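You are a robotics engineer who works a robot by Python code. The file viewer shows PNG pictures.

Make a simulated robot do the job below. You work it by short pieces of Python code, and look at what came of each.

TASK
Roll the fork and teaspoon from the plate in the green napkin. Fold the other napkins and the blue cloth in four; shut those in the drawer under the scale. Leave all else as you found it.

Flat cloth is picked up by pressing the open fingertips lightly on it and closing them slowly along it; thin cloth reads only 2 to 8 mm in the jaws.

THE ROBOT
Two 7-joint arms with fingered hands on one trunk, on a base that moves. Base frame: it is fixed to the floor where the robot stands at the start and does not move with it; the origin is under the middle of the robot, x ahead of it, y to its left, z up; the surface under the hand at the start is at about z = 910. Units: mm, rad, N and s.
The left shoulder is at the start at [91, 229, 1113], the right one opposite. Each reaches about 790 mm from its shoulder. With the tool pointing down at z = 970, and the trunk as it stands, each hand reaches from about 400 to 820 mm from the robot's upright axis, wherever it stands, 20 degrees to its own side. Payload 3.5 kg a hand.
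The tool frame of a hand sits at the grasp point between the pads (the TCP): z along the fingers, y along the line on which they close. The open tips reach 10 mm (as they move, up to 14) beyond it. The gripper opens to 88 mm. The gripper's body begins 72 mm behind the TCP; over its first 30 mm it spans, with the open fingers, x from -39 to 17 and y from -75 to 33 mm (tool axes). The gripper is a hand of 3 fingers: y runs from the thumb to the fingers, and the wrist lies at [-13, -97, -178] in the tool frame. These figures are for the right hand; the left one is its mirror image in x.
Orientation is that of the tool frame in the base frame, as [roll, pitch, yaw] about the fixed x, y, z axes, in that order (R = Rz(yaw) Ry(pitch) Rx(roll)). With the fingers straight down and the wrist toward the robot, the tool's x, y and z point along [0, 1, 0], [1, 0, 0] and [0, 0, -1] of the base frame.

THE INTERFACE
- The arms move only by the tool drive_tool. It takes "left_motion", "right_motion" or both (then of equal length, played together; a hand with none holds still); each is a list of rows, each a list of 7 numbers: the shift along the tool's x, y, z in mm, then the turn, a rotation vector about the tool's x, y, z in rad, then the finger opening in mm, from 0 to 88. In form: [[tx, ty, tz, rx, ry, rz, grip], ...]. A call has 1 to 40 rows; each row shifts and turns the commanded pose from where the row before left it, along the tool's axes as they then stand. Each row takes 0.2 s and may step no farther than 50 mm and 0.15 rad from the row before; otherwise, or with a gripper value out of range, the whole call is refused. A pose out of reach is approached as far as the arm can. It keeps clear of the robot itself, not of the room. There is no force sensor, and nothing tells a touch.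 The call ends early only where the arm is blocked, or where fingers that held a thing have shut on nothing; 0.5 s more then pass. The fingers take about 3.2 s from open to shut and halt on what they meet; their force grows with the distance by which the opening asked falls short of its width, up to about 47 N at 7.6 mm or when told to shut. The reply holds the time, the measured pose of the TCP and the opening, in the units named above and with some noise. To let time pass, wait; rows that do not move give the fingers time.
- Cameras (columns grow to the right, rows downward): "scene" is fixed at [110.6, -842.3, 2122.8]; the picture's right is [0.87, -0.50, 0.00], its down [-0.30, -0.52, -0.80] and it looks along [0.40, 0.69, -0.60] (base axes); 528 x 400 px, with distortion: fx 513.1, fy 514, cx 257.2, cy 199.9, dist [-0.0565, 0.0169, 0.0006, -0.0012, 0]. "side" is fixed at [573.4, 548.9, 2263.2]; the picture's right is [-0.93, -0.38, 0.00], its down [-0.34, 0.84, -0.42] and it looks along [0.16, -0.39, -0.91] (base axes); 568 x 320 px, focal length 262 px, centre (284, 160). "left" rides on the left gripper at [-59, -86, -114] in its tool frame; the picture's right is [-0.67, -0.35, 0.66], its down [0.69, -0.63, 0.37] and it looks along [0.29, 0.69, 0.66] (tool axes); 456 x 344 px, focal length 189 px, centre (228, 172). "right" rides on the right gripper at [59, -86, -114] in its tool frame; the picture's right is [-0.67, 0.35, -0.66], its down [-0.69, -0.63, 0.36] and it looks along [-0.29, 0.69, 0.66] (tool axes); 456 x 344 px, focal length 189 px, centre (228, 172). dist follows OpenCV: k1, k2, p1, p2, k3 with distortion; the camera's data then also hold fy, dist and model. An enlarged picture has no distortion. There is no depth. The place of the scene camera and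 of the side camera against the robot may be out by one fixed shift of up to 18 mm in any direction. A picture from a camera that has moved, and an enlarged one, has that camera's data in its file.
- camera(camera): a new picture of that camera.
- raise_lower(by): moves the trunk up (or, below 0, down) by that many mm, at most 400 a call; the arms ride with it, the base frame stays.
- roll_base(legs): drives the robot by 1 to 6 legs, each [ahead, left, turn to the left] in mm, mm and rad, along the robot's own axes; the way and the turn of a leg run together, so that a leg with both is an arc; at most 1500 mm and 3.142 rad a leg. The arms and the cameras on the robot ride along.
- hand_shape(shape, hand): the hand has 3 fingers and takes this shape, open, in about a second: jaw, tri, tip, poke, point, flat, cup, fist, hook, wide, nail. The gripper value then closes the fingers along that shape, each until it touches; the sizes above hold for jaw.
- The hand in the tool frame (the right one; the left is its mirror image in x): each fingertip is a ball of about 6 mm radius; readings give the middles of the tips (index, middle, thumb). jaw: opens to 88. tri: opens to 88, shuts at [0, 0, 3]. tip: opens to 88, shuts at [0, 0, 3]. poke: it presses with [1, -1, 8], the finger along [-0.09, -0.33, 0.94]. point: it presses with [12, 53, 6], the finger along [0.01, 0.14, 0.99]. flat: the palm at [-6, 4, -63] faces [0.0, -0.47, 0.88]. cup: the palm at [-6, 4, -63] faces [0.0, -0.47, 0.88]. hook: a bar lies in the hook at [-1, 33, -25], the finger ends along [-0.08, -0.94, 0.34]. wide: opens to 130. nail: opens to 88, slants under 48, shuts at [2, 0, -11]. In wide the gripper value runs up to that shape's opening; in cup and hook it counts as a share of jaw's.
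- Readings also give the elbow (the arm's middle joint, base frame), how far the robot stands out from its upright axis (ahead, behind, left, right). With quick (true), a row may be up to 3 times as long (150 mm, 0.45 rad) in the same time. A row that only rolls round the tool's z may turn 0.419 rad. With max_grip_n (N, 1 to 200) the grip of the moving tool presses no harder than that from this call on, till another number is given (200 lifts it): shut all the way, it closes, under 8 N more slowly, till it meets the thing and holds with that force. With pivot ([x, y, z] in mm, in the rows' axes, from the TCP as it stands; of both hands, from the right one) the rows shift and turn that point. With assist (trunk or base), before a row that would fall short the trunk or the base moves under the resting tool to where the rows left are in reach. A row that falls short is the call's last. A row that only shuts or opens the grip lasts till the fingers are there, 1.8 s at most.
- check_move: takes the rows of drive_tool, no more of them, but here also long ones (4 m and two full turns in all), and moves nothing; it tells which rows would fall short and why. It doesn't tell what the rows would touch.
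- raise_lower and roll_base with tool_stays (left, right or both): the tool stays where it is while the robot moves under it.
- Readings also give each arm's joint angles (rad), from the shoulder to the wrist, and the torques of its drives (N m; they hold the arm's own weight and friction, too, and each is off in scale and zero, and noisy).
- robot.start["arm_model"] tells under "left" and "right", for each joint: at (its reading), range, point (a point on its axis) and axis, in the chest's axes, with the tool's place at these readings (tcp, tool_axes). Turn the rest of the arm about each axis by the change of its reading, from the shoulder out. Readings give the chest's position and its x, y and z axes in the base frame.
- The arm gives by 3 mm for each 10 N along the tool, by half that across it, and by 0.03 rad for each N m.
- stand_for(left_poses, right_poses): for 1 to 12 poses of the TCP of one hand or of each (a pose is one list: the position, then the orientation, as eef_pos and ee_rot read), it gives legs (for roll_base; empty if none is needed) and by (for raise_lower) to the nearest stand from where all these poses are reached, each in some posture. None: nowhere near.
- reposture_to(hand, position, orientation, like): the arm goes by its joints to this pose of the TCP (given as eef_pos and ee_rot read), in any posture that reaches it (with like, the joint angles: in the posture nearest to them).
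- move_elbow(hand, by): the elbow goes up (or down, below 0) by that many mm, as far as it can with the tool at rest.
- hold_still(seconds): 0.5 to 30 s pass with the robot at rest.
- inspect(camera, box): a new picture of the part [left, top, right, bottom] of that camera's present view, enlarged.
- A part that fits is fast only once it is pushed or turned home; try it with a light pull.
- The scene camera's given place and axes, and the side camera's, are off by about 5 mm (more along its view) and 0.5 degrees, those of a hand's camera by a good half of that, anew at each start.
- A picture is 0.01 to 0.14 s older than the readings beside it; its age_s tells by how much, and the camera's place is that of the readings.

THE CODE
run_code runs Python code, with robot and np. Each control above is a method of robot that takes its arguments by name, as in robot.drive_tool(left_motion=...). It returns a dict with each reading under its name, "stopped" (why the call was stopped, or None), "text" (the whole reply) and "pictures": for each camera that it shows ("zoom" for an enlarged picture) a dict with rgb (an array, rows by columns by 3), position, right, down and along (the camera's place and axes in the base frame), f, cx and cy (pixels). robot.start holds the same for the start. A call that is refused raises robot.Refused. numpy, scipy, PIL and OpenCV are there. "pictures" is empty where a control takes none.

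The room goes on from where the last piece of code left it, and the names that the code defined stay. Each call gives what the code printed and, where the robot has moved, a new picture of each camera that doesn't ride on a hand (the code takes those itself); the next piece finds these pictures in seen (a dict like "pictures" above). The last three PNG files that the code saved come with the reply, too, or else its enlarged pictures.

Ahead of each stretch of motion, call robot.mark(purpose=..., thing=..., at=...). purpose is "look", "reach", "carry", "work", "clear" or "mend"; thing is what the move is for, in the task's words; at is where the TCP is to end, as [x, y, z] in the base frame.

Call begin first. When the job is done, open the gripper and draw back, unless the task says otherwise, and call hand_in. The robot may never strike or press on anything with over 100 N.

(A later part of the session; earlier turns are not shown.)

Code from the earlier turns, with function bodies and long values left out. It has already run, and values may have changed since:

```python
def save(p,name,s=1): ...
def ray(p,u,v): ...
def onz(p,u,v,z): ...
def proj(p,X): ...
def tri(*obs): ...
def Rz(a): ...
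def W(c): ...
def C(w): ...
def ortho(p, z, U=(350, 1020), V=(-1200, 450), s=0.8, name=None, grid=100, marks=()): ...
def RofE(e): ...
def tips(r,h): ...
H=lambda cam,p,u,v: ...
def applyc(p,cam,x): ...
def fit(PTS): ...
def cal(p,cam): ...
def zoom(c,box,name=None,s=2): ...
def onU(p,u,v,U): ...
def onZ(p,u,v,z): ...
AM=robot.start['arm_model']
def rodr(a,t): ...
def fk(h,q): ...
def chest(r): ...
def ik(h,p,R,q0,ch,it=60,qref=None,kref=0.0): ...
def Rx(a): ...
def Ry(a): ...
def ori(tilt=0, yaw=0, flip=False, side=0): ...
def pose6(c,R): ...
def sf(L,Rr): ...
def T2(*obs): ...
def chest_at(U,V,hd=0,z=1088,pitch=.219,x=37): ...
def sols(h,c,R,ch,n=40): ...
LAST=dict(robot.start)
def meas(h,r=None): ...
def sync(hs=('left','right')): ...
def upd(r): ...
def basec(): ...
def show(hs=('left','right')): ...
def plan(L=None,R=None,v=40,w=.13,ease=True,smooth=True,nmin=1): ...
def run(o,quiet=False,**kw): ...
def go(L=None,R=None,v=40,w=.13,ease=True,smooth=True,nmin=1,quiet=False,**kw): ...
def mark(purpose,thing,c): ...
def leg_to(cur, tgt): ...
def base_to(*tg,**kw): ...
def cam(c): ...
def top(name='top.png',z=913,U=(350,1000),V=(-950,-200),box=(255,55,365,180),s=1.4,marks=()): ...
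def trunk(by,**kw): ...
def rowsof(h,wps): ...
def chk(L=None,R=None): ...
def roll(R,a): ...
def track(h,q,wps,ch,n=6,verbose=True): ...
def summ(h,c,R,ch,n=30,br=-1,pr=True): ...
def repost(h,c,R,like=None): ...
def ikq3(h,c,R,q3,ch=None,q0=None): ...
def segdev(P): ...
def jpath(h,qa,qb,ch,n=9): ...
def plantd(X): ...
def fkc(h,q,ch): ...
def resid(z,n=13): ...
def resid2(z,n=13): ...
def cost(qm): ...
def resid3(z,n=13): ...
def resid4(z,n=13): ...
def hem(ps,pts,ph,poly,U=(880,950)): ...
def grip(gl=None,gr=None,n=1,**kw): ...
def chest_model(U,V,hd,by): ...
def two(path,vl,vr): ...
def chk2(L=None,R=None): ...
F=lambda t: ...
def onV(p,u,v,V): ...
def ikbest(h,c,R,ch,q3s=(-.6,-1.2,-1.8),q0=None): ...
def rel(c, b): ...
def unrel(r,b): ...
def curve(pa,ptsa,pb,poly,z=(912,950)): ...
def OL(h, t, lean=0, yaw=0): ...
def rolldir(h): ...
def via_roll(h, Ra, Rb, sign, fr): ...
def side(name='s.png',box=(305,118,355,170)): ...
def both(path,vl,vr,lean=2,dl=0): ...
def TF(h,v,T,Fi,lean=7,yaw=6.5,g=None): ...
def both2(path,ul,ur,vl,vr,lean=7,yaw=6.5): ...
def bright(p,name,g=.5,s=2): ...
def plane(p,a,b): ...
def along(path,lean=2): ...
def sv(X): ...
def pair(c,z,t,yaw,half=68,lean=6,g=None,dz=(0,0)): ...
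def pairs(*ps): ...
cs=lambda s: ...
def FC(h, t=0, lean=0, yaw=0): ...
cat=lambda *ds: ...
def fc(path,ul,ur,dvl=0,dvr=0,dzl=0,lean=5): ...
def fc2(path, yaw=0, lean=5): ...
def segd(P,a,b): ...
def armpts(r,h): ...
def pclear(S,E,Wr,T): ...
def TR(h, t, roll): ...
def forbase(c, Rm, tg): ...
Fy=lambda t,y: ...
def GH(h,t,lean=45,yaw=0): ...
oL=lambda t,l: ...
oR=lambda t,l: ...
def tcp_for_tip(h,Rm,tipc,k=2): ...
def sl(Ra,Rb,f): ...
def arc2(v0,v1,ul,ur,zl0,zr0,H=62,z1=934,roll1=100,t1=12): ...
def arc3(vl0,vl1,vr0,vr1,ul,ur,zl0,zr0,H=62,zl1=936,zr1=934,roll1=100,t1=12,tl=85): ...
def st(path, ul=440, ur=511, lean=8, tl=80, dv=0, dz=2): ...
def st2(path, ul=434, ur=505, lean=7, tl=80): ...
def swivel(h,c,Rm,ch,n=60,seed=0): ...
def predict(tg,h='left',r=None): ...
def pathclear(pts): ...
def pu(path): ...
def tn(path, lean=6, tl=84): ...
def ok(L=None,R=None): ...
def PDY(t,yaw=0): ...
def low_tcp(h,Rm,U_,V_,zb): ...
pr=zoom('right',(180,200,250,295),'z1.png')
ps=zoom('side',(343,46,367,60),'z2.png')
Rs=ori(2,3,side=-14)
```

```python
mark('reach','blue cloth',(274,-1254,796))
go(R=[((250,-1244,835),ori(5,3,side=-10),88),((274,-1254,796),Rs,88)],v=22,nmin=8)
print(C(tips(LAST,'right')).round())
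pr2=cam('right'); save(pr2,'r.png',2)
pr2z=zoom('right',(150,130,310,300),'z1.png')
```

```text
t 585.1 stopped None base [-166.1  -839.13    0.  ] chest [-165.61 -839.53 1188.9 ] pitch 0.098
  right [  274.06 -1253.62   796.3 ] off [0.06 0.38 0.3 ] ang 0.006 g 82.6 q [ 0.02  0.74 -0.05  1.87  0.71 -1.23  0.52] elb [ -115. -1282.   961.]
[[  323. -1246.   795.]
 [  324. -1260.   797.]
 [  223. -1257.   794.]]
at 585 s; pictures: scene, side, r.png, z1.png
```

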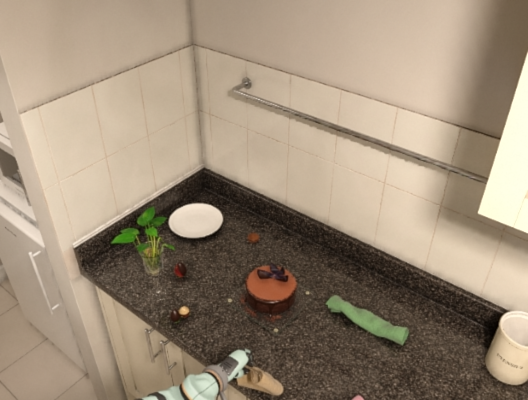

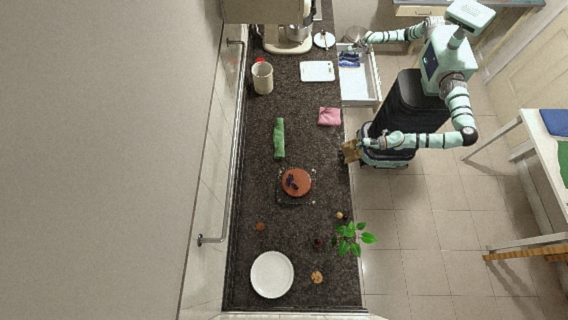

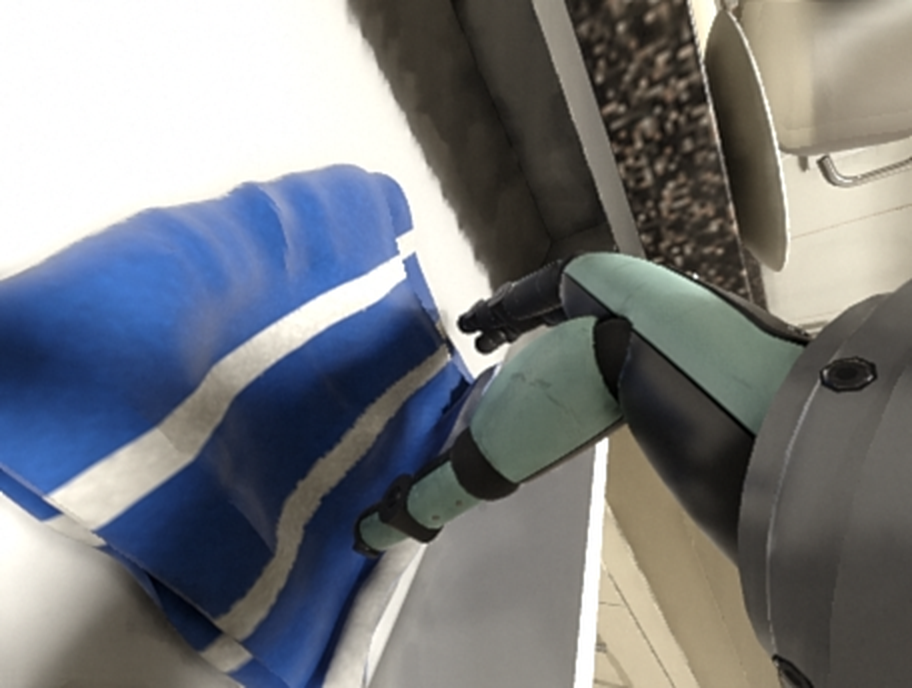

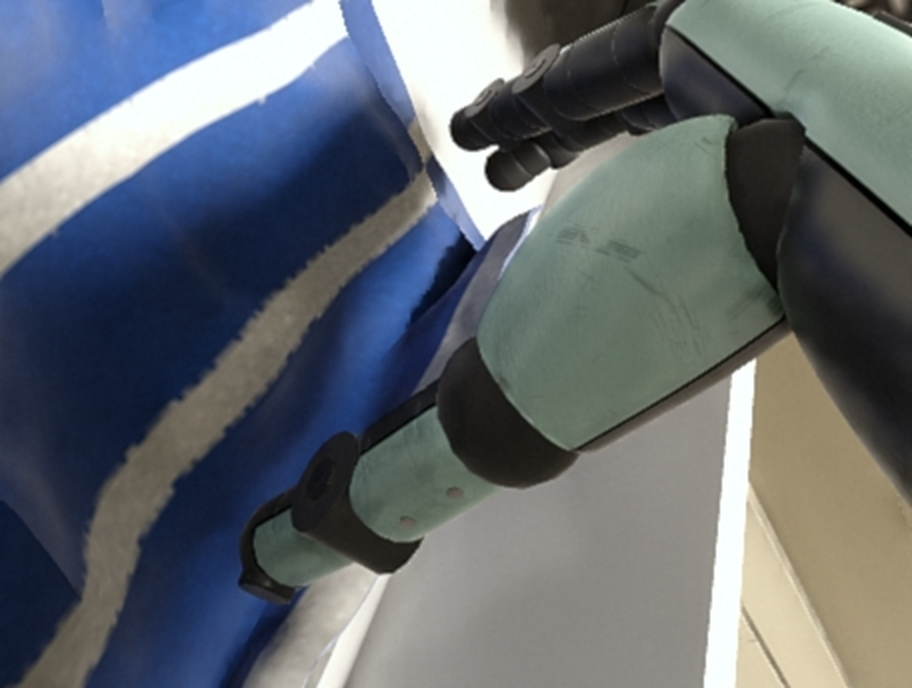

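```python
pr2['s']=2
print('cuff tip far',T2((pr2z,532,207),(ps,150,307)))
print('stripe2 far',T2((pr2z,436,200),(ps,140,421)))
print('stripe2 near',T2((pr2,243,641),(ps,700,466)),T2((pr2,243,641),(pr,205,430)))
print('stripe1 near',T2((pr2,95,530),(ps,722,622)))
print('wall foot', onZ(pr,490/2,450/2,757).round(), onZ(pr,455/2,670/2,757).round(), onZ(ps,800/2,318/2,757).round())
print('wall top', onZ(pr2z,735/2,362/2,835).round(), onZ(pr2z,705/2,680/2,835).round(), onZ(pr,838/2,300/2,835).round(),onZ(ps,300/2,58/2,835).round())
```

```text
cuff tip far (array([  322.75, -1269.9 ,   798.21]), [1.0, 1.0])
stripe2 far (array([  321.27, -1260.24,   773.91]), [1.7, 1.7])
stripe2 near (array([  188.27, -1253.84,   767.7 ]), [2.2, 2.2]) (array([  189.5 , -1254.56,   769.61]), [0.2, 0.2])
stripe1 near (array([  188.53, -1206.26,   765.14]), [2.8, 2.8])
wall foot [  227. -1315.   757.] [  190. -1320.   757.] [  154. -1311.   757.]
wall top [  310. -1316.   835.] [  240. -1316.   835.] [  232. -1316.   835.] [  292. -1309.   835.]
at 585 s; pictures: none, as the robot has not moved
```

```python
mark('work','blue cloth',(262,-1297,773))
go(R=[((262,-1256,787),Rs,88),((262,-1276,785),Rs,88),((262,-1291,779),Rs,88),((262,-1297,773),Rs,88)],v=9)
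print(C(tips(LAST,'right')).round())
pr2=cam('right'); save(pr2,'r.png',2)
p=zoom('side',(340,38,380,72),'z2.png')
```

```text
t 587.1 stopped None base [-166.1  -839.13    0.  ] chest [-165.87 -839.64 1188.9 ] pitch 0.098
  right [  262.23 -1297.08   773.8 ] off [ 0.23 -0.08  0.8 ] ang 0.006 g 82.6 q [-0.04  0.8  -0.03  1.76  0.74 -1.04  0.4 ] elb [ -130. -1295.   973.]
[[  311. -1290.   772.]
 [  312. -1303.   775.]
 [  211. -1301.   771.]]
at 587 s; pictures: scene, side, r.png, z2.png
```

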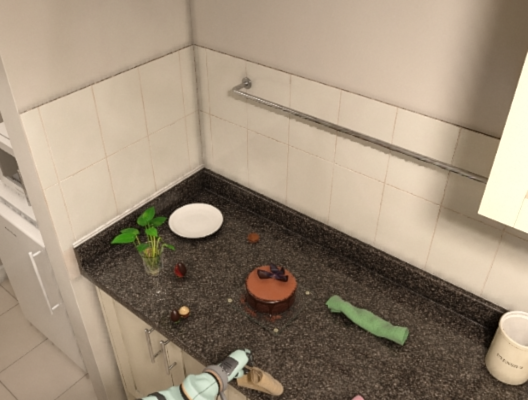

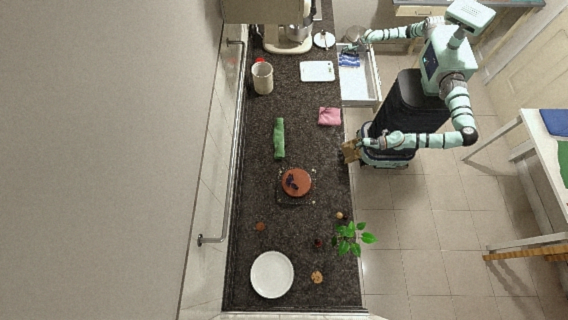

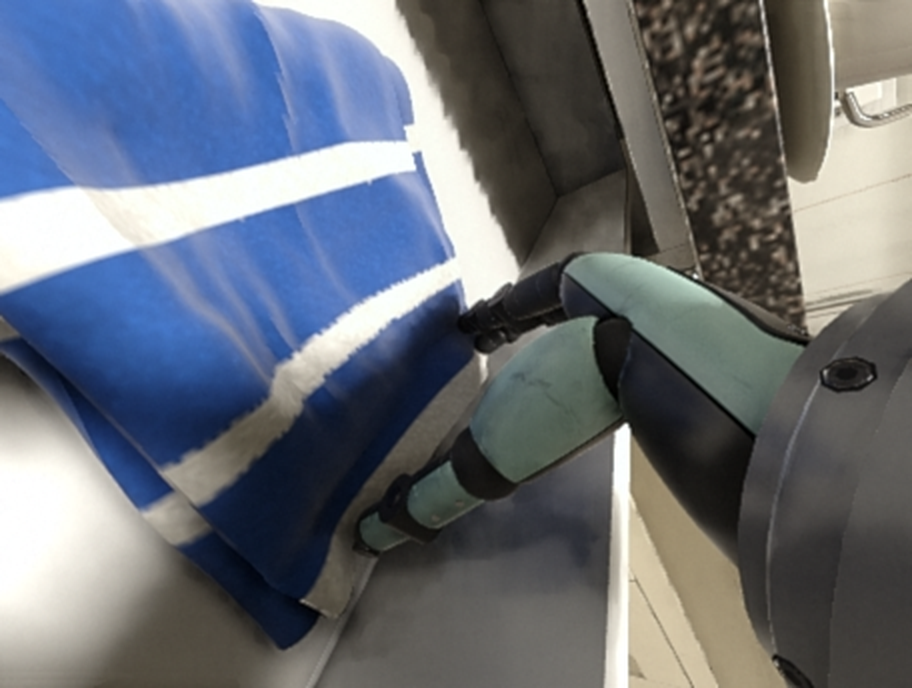

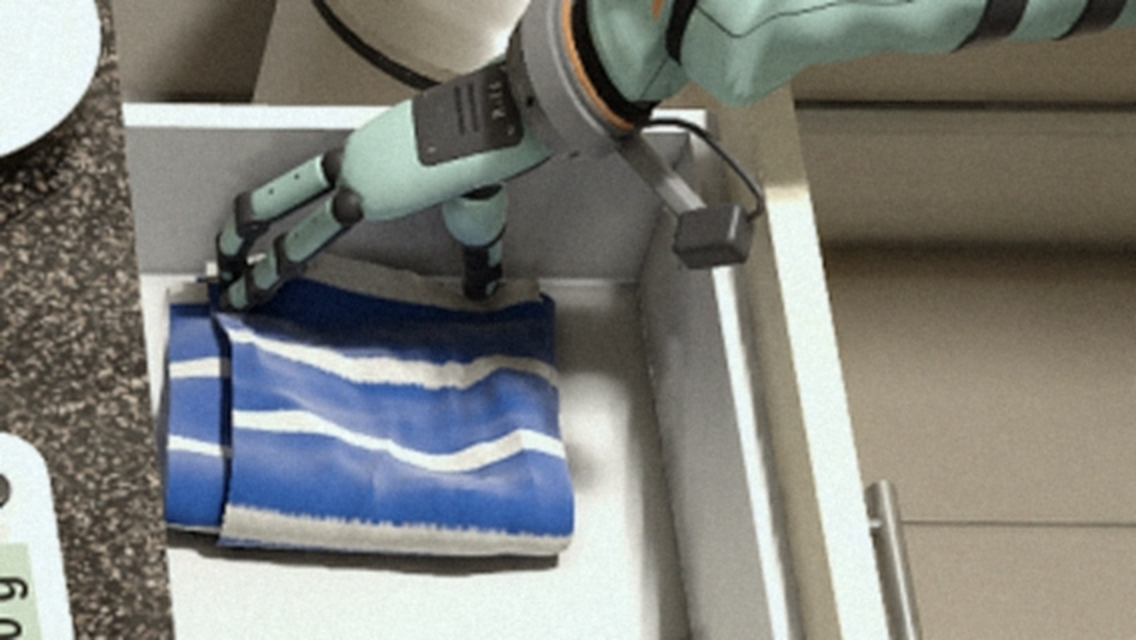

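```python
mark('clear','blue cloth',(245,-1275,850))
go(R=[((262,-1293,795),Rs,88),((245,-1275,850),ori(14,3,side=-8),88)],v=22)
pr2=cam('right'); save(pr2,'r.png',2)
p=zoom('side',(340,38,380,72),'z2.png')
```

```text
t 588.6 stopped None base [-166.1  -839.13    0.  ] chest [-166.18 -839.63 1188.9 ] pitch 0.098
  right [  245.89 -1274.7    850.9 ] off [0.89 0.3  0.9 ] ang 0.004 g 82.6 q [-0.22  0.84  0.14  2.03  0.83 -0.94  0.42] elb [ -177. -1308.   993.]
at 589 s; pictures: scene, side, r.png, z2.png
```

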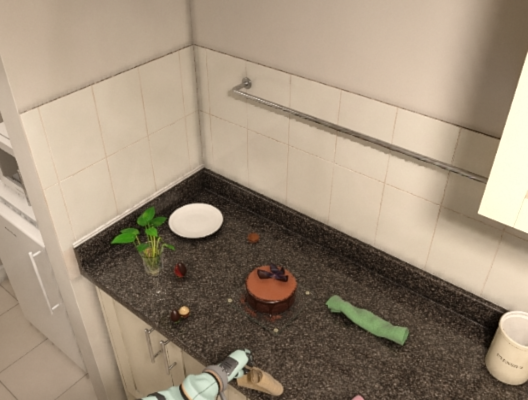

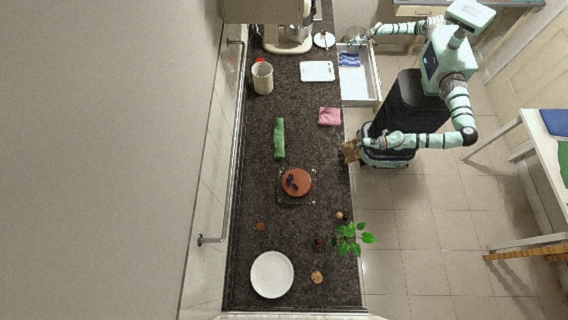

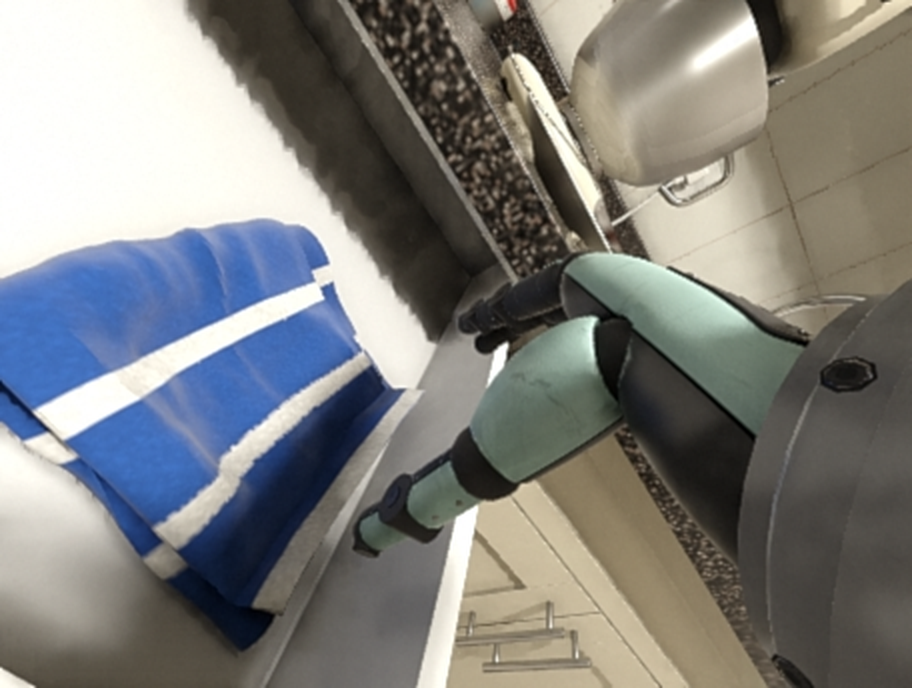

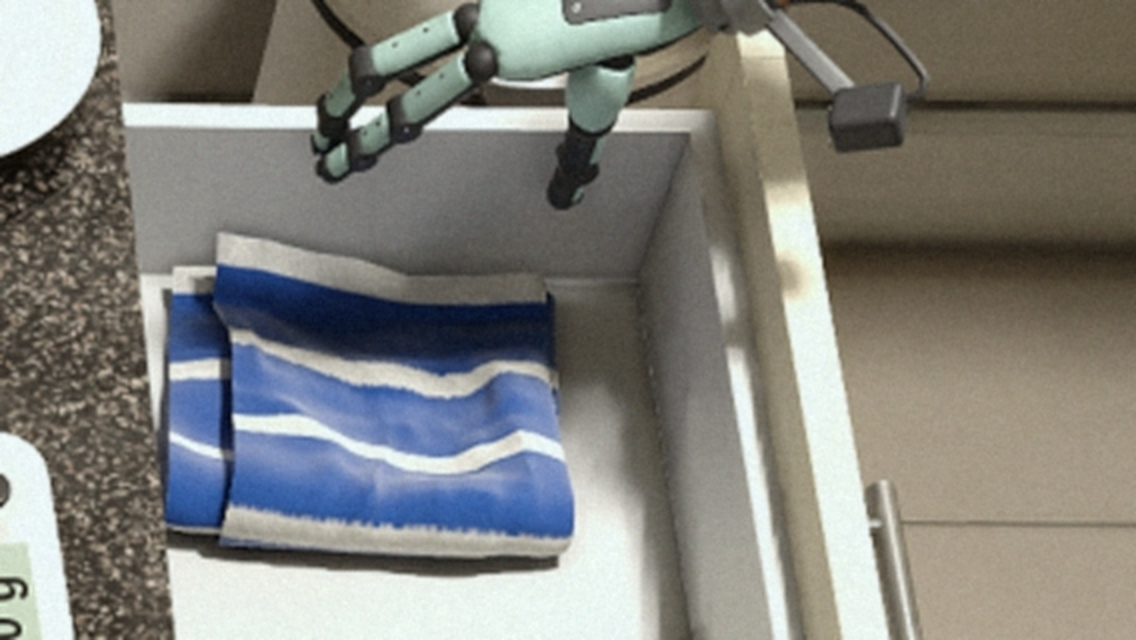

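```python
qL=LAST['left_joint angles']
Rpark=[((215,-1290,905),PDY(40,0),60),((180,-1290,940),PDY(52,0),60)]
for Vt,yw in ((-1050,-8),(-1050,-15),(-1035,-10),(-1020,-10)):
    wp=[((325,-560,1070),PDY(34,-2),0),((318,-850,1055),PDY(30,yw*.7),0),((322,Vt,980),PDY(25,yw),0),((330,Vt,878),PDY(22,yw),0),((300,Vt,835),PDY(14,yw),0),((265,Vt,800),PDY(5,yw),0),((245,Vt,780),PDY(0,yw),0)]
    print(Vt,yw,ok(L=wp))
wp=[((325,-560,1070),PDY(34,-2),0),((318,-850,1055),PDY(30,-7),0),((322,-1040,980),PDY(25,-10),0),((330,-1040,878),PDY(22,-10),0),((245,-1040,780),PDY(0,-10),0)]
track('left',qL,wp,chest(LAST))
```

```text
-1050 -8 True
-1050 -15 True
-1035 -10 True
-1020 -10 True
   left [ 325 -560 1070] [ 0.65  1.52 -0.62  2.38  0.6  -1.17  1.75] err 0 0.00 elb [ -28. -313. 1184.] wr [ 146. -541. 1163.]
   left [ 318 -850 1055] [ 1.11  0.45 -0.97  2.12  0.78 -2.13  1.95] err 0 0.00 elb [ 155. -546. 1063.] wr [ 148. -816. 1161.]
   left [  322 -1040   980] [ 1.33 -0.06 -1.19  1.38  0.62 -1.81  1.98] err 0 0.00 elb [ 148. -713. 1083.] wr [ 164. -999. 1100.]
   left [  330 -1040   878] [ 1.26 -0.11 -1.36  1.14  0.5  -1.53  2.01] err 0 0.00 elb [ 131. -722. 1058.] wr [  178. -1000.  1007.]
   left [  245 -1040   780] [ 1.11 -0.21 -1.37  1.03  0.73 -1.5   1.89] err 0 0.00 elb [  99. -736. 1023.] wr [  152. -1011.   958.]
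at 589 s; pictures: scene, side
```

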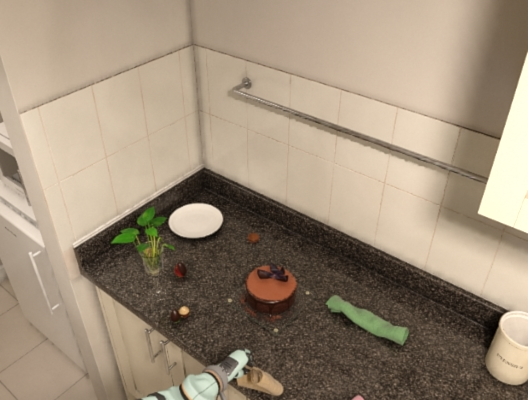

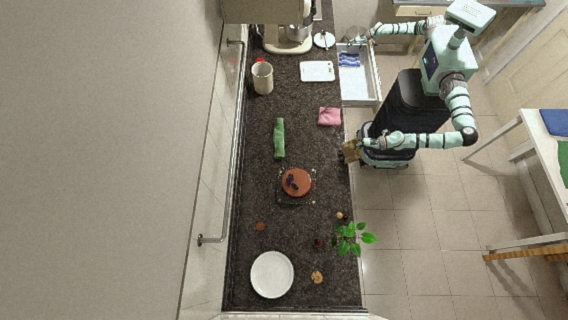

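```python
mark('carry','tan napkin',(322,-1045,915))
wp=[((335,-450,1065),PDY(35,0),0),((318,-640,1068),PDY(32,-3),0),((312,-850,1050),PDY(28,-5),0),((315,-1025,985),PDY(24,-6),0),((322,-1045,915),PDY(22,-6),0)]
print(ok(L=wp))
go(L=wp,v=36)
pl=cam('left'); save(pl,'l.png',2)
ps=zoom('side',(325,40,395,105),'z2.png')
```

```text
True
t 594.2 stopped None base [-166.1  -839.13    0.  ] chest [-165.09 -842.62 1188.3 ] pitch 0.099
  left [  322.88 -1044.16   914.9 ] off [ 0.88  0.84 -0.1 ] ang 0.006 g 0.0 q [ 1.48 -0.1  -1.49  1.22  0.8  -1.7   2.25] elb [ 152. -734. 1112.]
at 594 s; pictures: scene, side, l.png, z2.png
```

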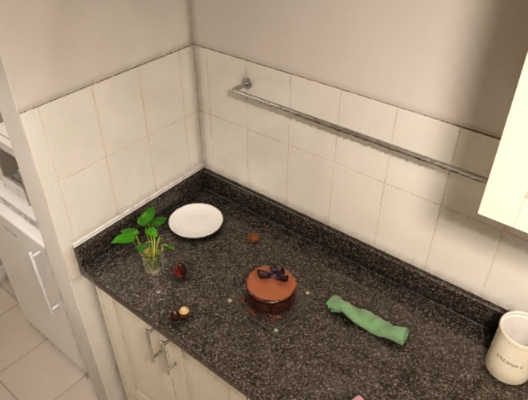

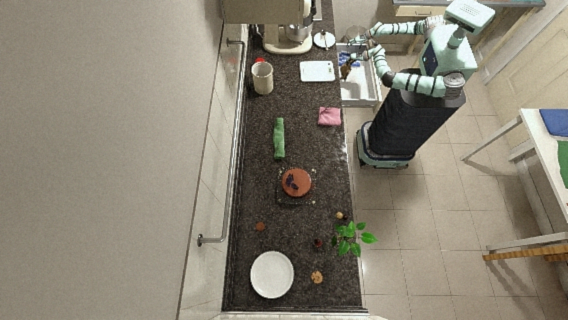

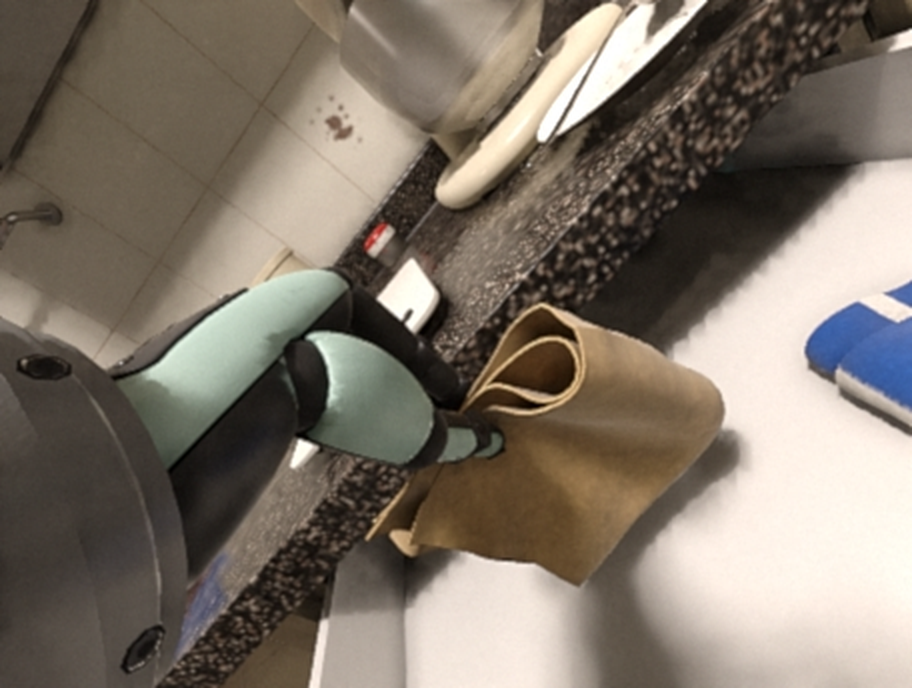

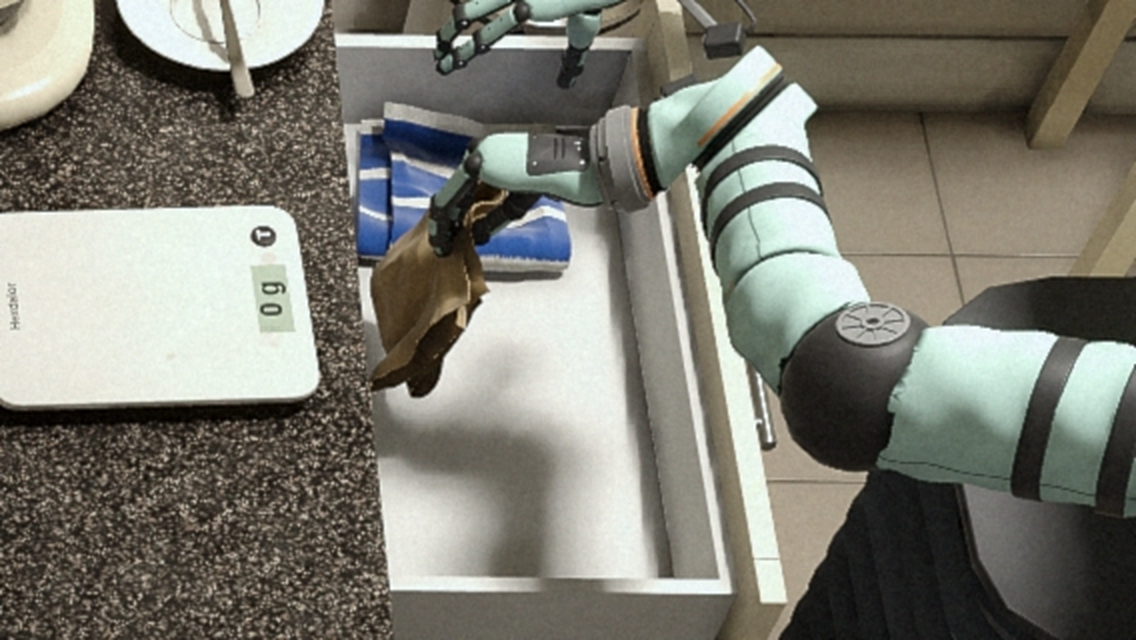

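```python
pl['s']=2
print('bottom left',T2((pl,580,585),(ps,415,395)))
print('spine bottom',T2((pl,718,420),(ps,374,282)))
print('top left',T2((pl,412,542),(ps,485,292)))
print('top spine',T2((pl,545,305),(ps,490,195)))
print('blue left edge',onZ(ps,470/2,275/2,760).round())
```

```text
bottom left (array([  323.39, -1001.38,   796.64]), [2.4, 2.4])
spine bottom (array([  345.01, -1112.84,   792.5 ]), [1.5, 1.5])
top left (array([ 300.46, -995.32,  907.06]), [0.2, 0.2])
top spine (array([  296.21, -1083.04,   926.24]), [13.3, 13.3])
blue left edge [  263. -1154.   760.]
at 594 s; pictures: none, as the robot has not moved
```

```python
mark('carry','tan napkin',(238,-1045,779))
wp=[((336,-1045,884),PDY(23,-6),0),((310,-1045,857),PDY(19,-6),0),((283,-1045,822),PDY(13,-6),0),((258,-1045,795),PDY(7,-6),0),((238,-1045,779),PDY(2,-6),0)]
print(ok(L=wp))
go(L=wp,v=16)
pl=cam('left'); save(pl,'l.png',2)
ps=zoom('side',(325,40,395,105),'z2.png')
```

```text
True
t 597.4 stopped None base [-166.1  -839.13    0.  ] chest [-165.81 -842.56 1188.4 ] pitch 0.098
  left [  238.89 -1044.9    779.7 ] off [0.89 0.1  0.7 ] ang 0.004 g 0.0 q [ 1.27 -0.23 -1.57  1.03  0.9  -1.52  2.15] elb [ 114. -750. 1053.]
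at 597 s; pictures: scene, side, l.png, z2.png
```

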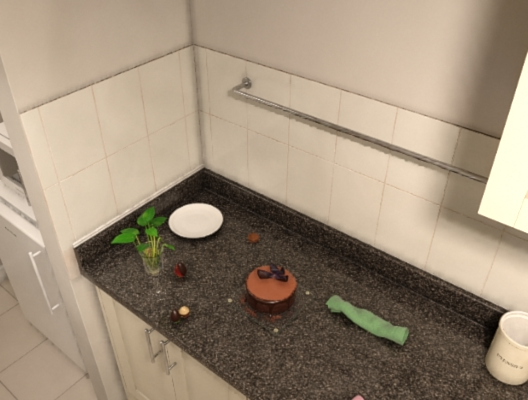

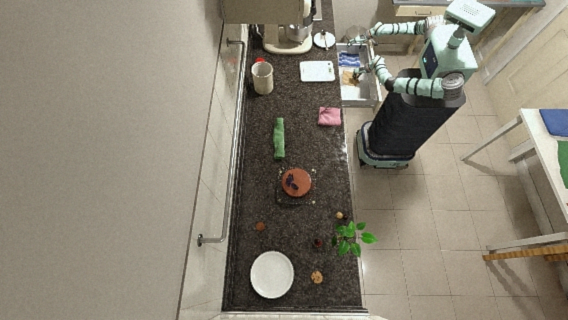

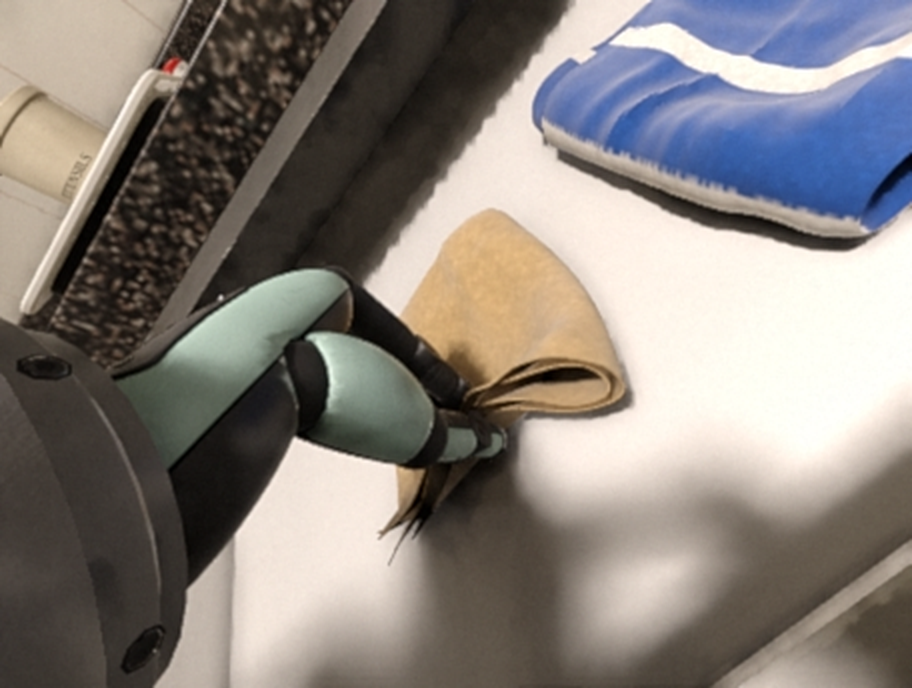

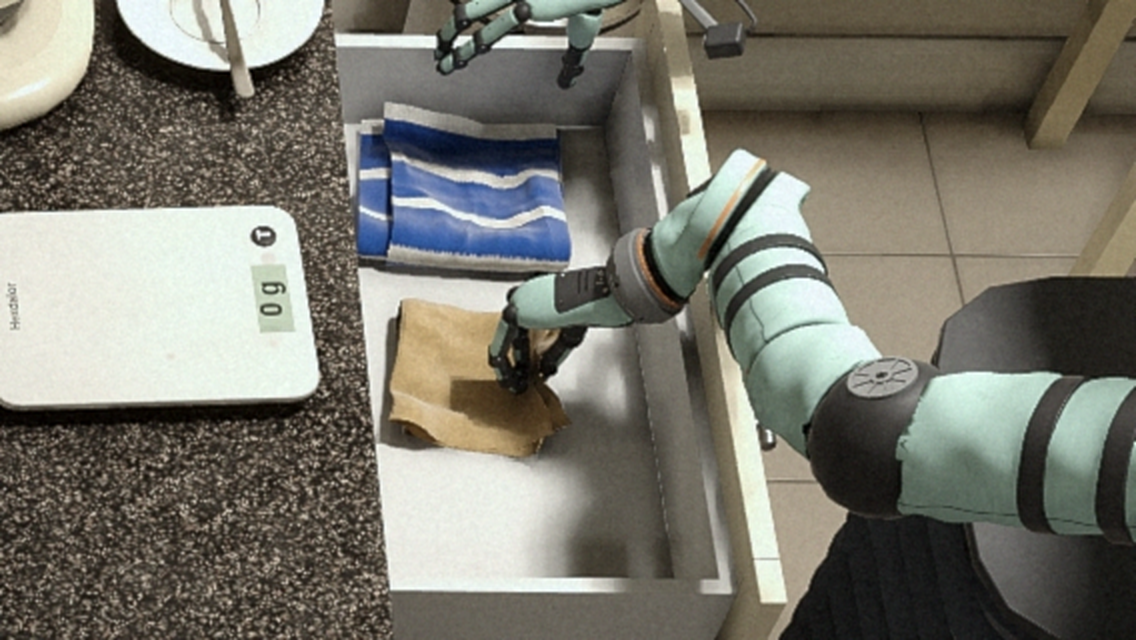

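```python
mark('clear','tan napkin',(214,-1045,800))
go(L=[((232,-1045,775),PDY(0,-6),42)],nmin=5)
go(L=[((220,-1045,778),PDY(0,-6),42),((214,-1045,800),PDY(2,-6),42)],v=12)
pl=cam('left'); save(pl,'l.png',2)
ps=zoom('side',(338,55,382,95),'z2.png')
```

```text
t 598.7 stopped None base [-166.1  -839.13    0.  ] chest [-165.38 -842.83 1188.4 ] pitch 0.099
  left [  232.87 -1044.4    773.9 ] off [ 0.87  0.6  -1.1 ] ang 0.008 g 41.8 q [ 1.25 -0.23 -1.57  1.03  0.91 -1.52  2.14] elb [ 112. -750. 1050.]
t 600.0 stopped None base [-166.1  -839.13    0.  ] chest [-165.44 -842.7  1188.4 ] pitch 0.099
  left [  214.87 -1044.1    799.6 ] off [ 0.87  0.9  -0.4 ] ang 0.005 g 41.5 q [ 1.26 -0.2  -1.54  1.19  0.93 -1.69  2.24] elb [ 118. -741. 1051.]
at 600 s; pictures: scene, side, l.png, z2.png
```

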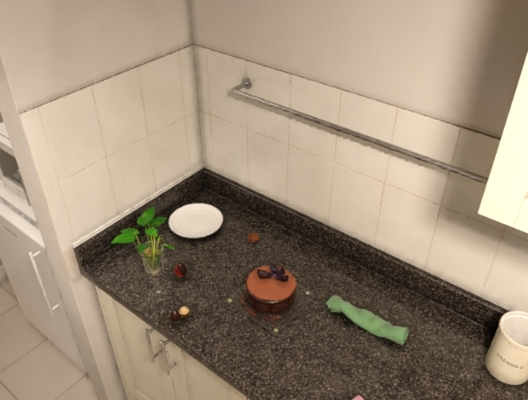

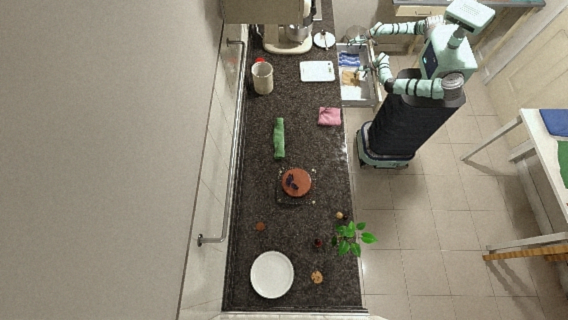

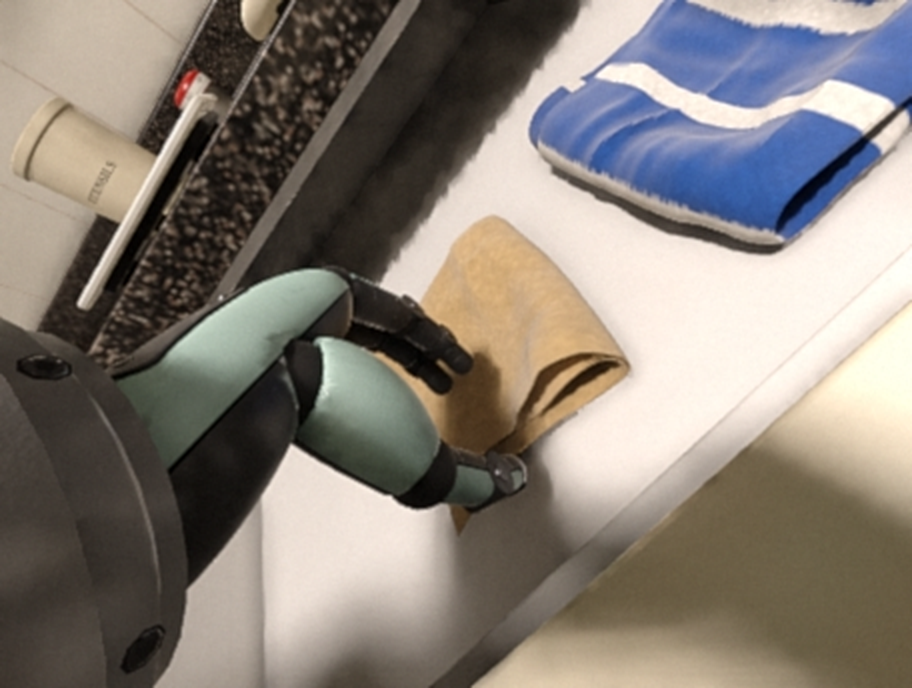

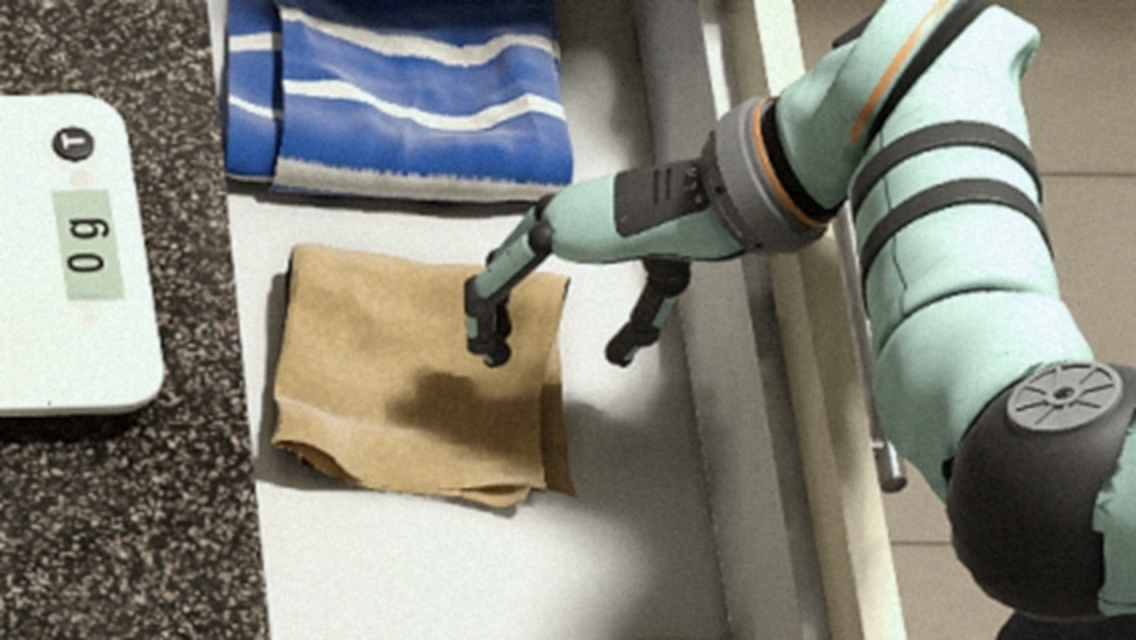

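```python
p=top('top.png',z=918,U=(350,620),V=(-760,-470),box=(305,98,355,136),s=3)
ps=zoom('side',(312,102,348,132),'z2.png')
print('tan corners',[onZ(zoom('side',(338,55,382,95)),u/2,v/2,762).round() for u,v in ((295,245),(570,278),(575,495),(275,440))])
```

```text
tan corners [array([  319., -1128.,   762.]), array([  193., -1109.,   762.]), array([ 205., -982.,  762.]), array([  337., -1012.,   762.])]
at 600 s; pictures: top.png, z2.png
```

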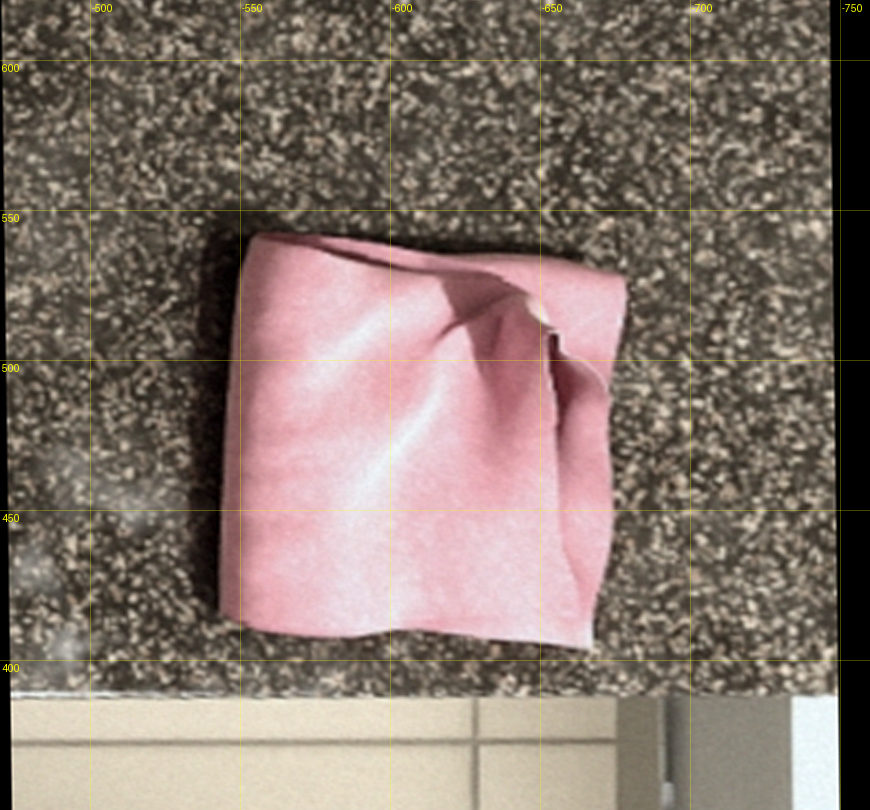

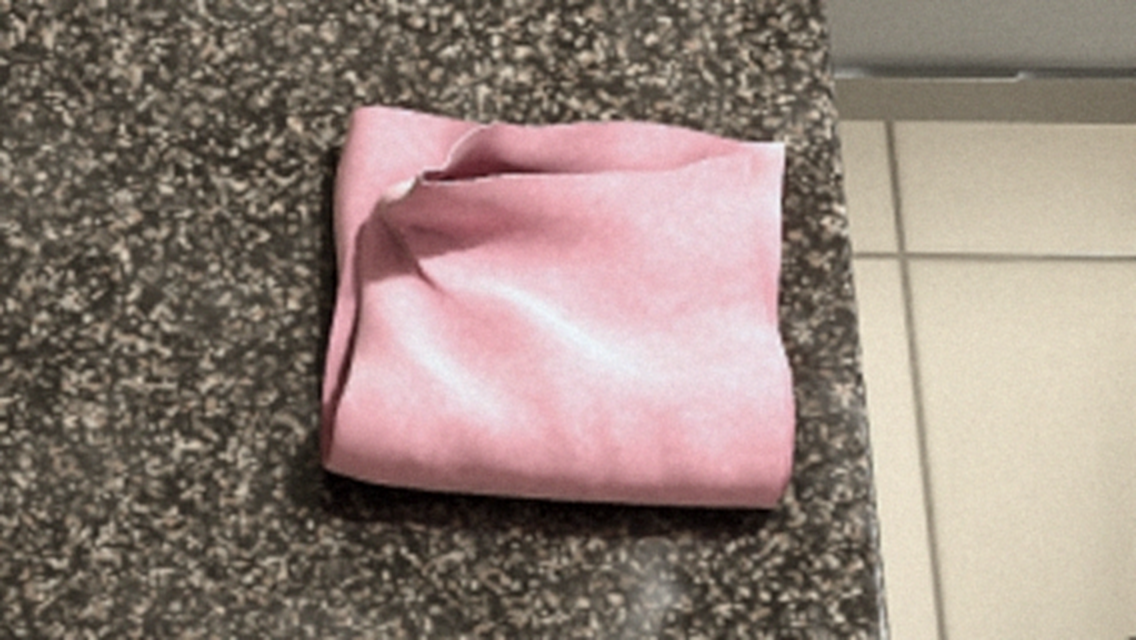

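```python
Rp=PDY(35,-2)
mark('reach','pink napkin',(442,-608,962))
wp=[((218,-1035,870),PDY(10,-6),42),((275,-930,965),PDY(24,-5),0),((385,-720,995),PDY(33,-3),0),((442,-608,962),Rp,0)]
print(ok(L=wp))
go(L=wp,v=42)
pl=cam('left'); save(pl,'l.png',2)
plz=zoom('left',(200,90,400,260),'z1.png')
ps=zoom('side',(338,55,382,95),'z2.png')
```

```text
True
t 604.3 stopped None base [-166.1  -839.13    0.  ] chest [-164.87 -840.67 1187.7 ] pitch 0.100
  left [ 443.01 -607.23  961.2 ] off [ 1.01  0.77 -0.8 ] ang 0.004 g 0.0 q [ 1.39  1.16 -1.7   1.87  0.18 -1.07  2.28] elb [ 108. -392. 1199.]
at 604 s; pictures: scene, side, l.png, z1.png, z2.png
```

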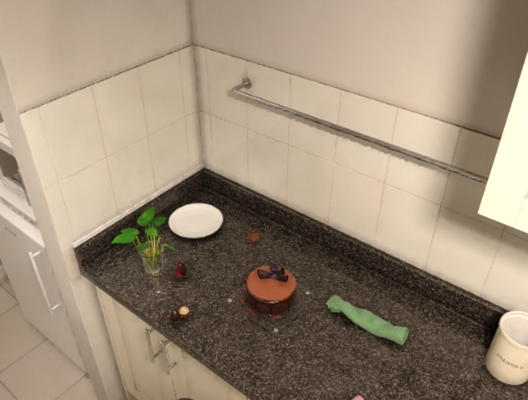

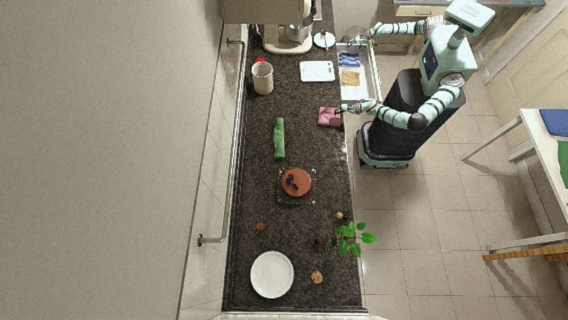

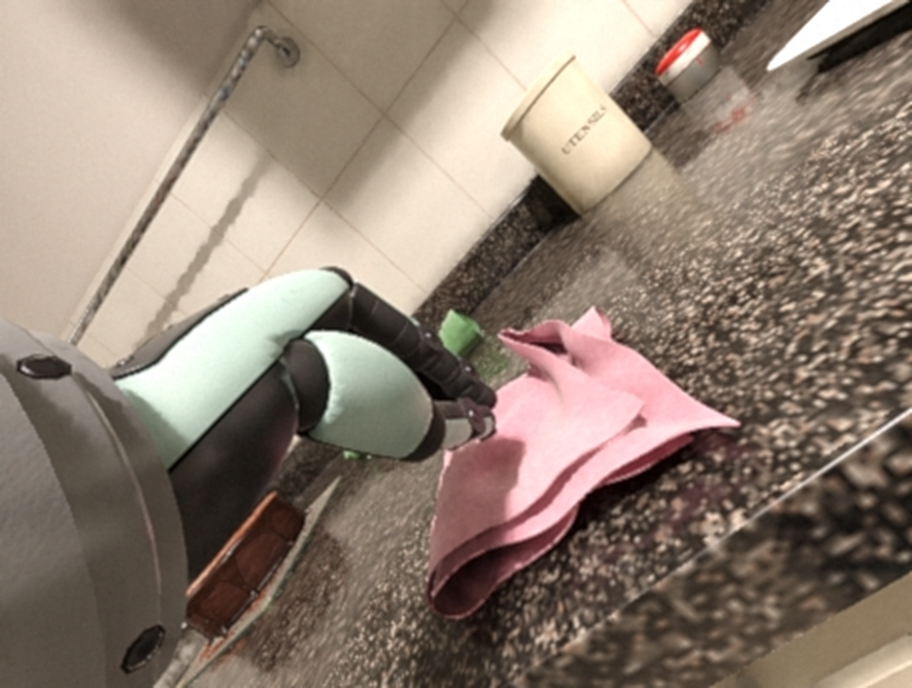

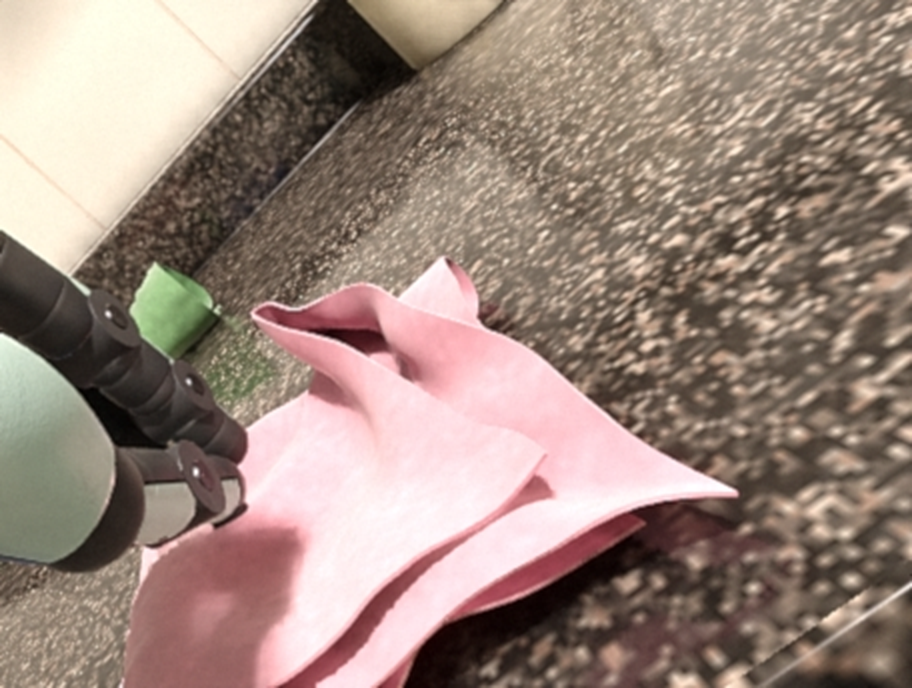

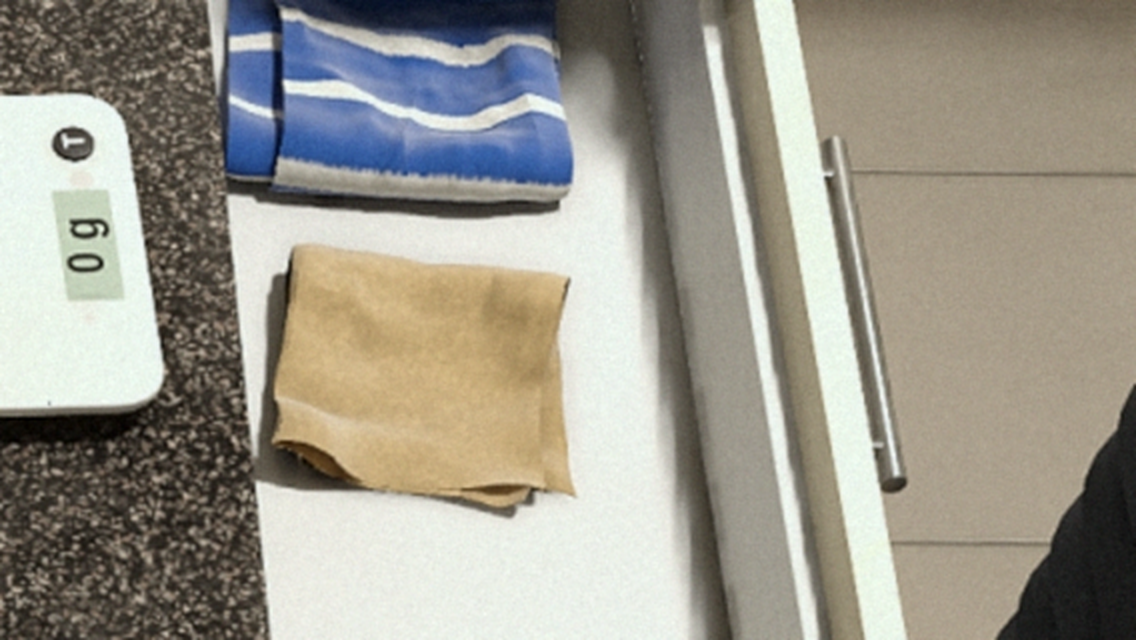

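```python
pp=zoom('side',(312,102,348,132),'z2.png')
plz=zoom('left',(235,145,325,215),'z1.png')
pl['s']=2
print('corner',T2((pl,499,334),(pp,415,180)))
print('2nd bend',T2((pl,552,321),(pp,490,126)))
print('bottom far corner',T2((pl,594,308),(pp,358,107)))
print('near corner 2nd',T2((pl,740,425),(pp,783,143)))
print('near corner top',T2((pl,644,404),(pp,745,155)))
print(C(tips(LAST,'left')).round())
```

```text
corner (array([ 518.55, -624.5 ,  958.8 ]), [0.5, 0.5])
2nd bend (array([ 494.81, -651.1 ,  948.9 ]), [1.1, 1.1])
bottom far corner (array([ 528.58, -672.39,  927.26]), [0.5, 0.5])
near corner 2nd (array([ 404.33, -669.63,  916.36]), [0.9, 0.9])
near corner top (array([ 418.96, -655.2 ,  930.36]), [1.0, 1.0])
[[ 448. -613.  960.]
 [ 446. -598.  960.]
 [ 441. -608.  957.]]
at 604 s; pictures: z2.png, z1.png
```

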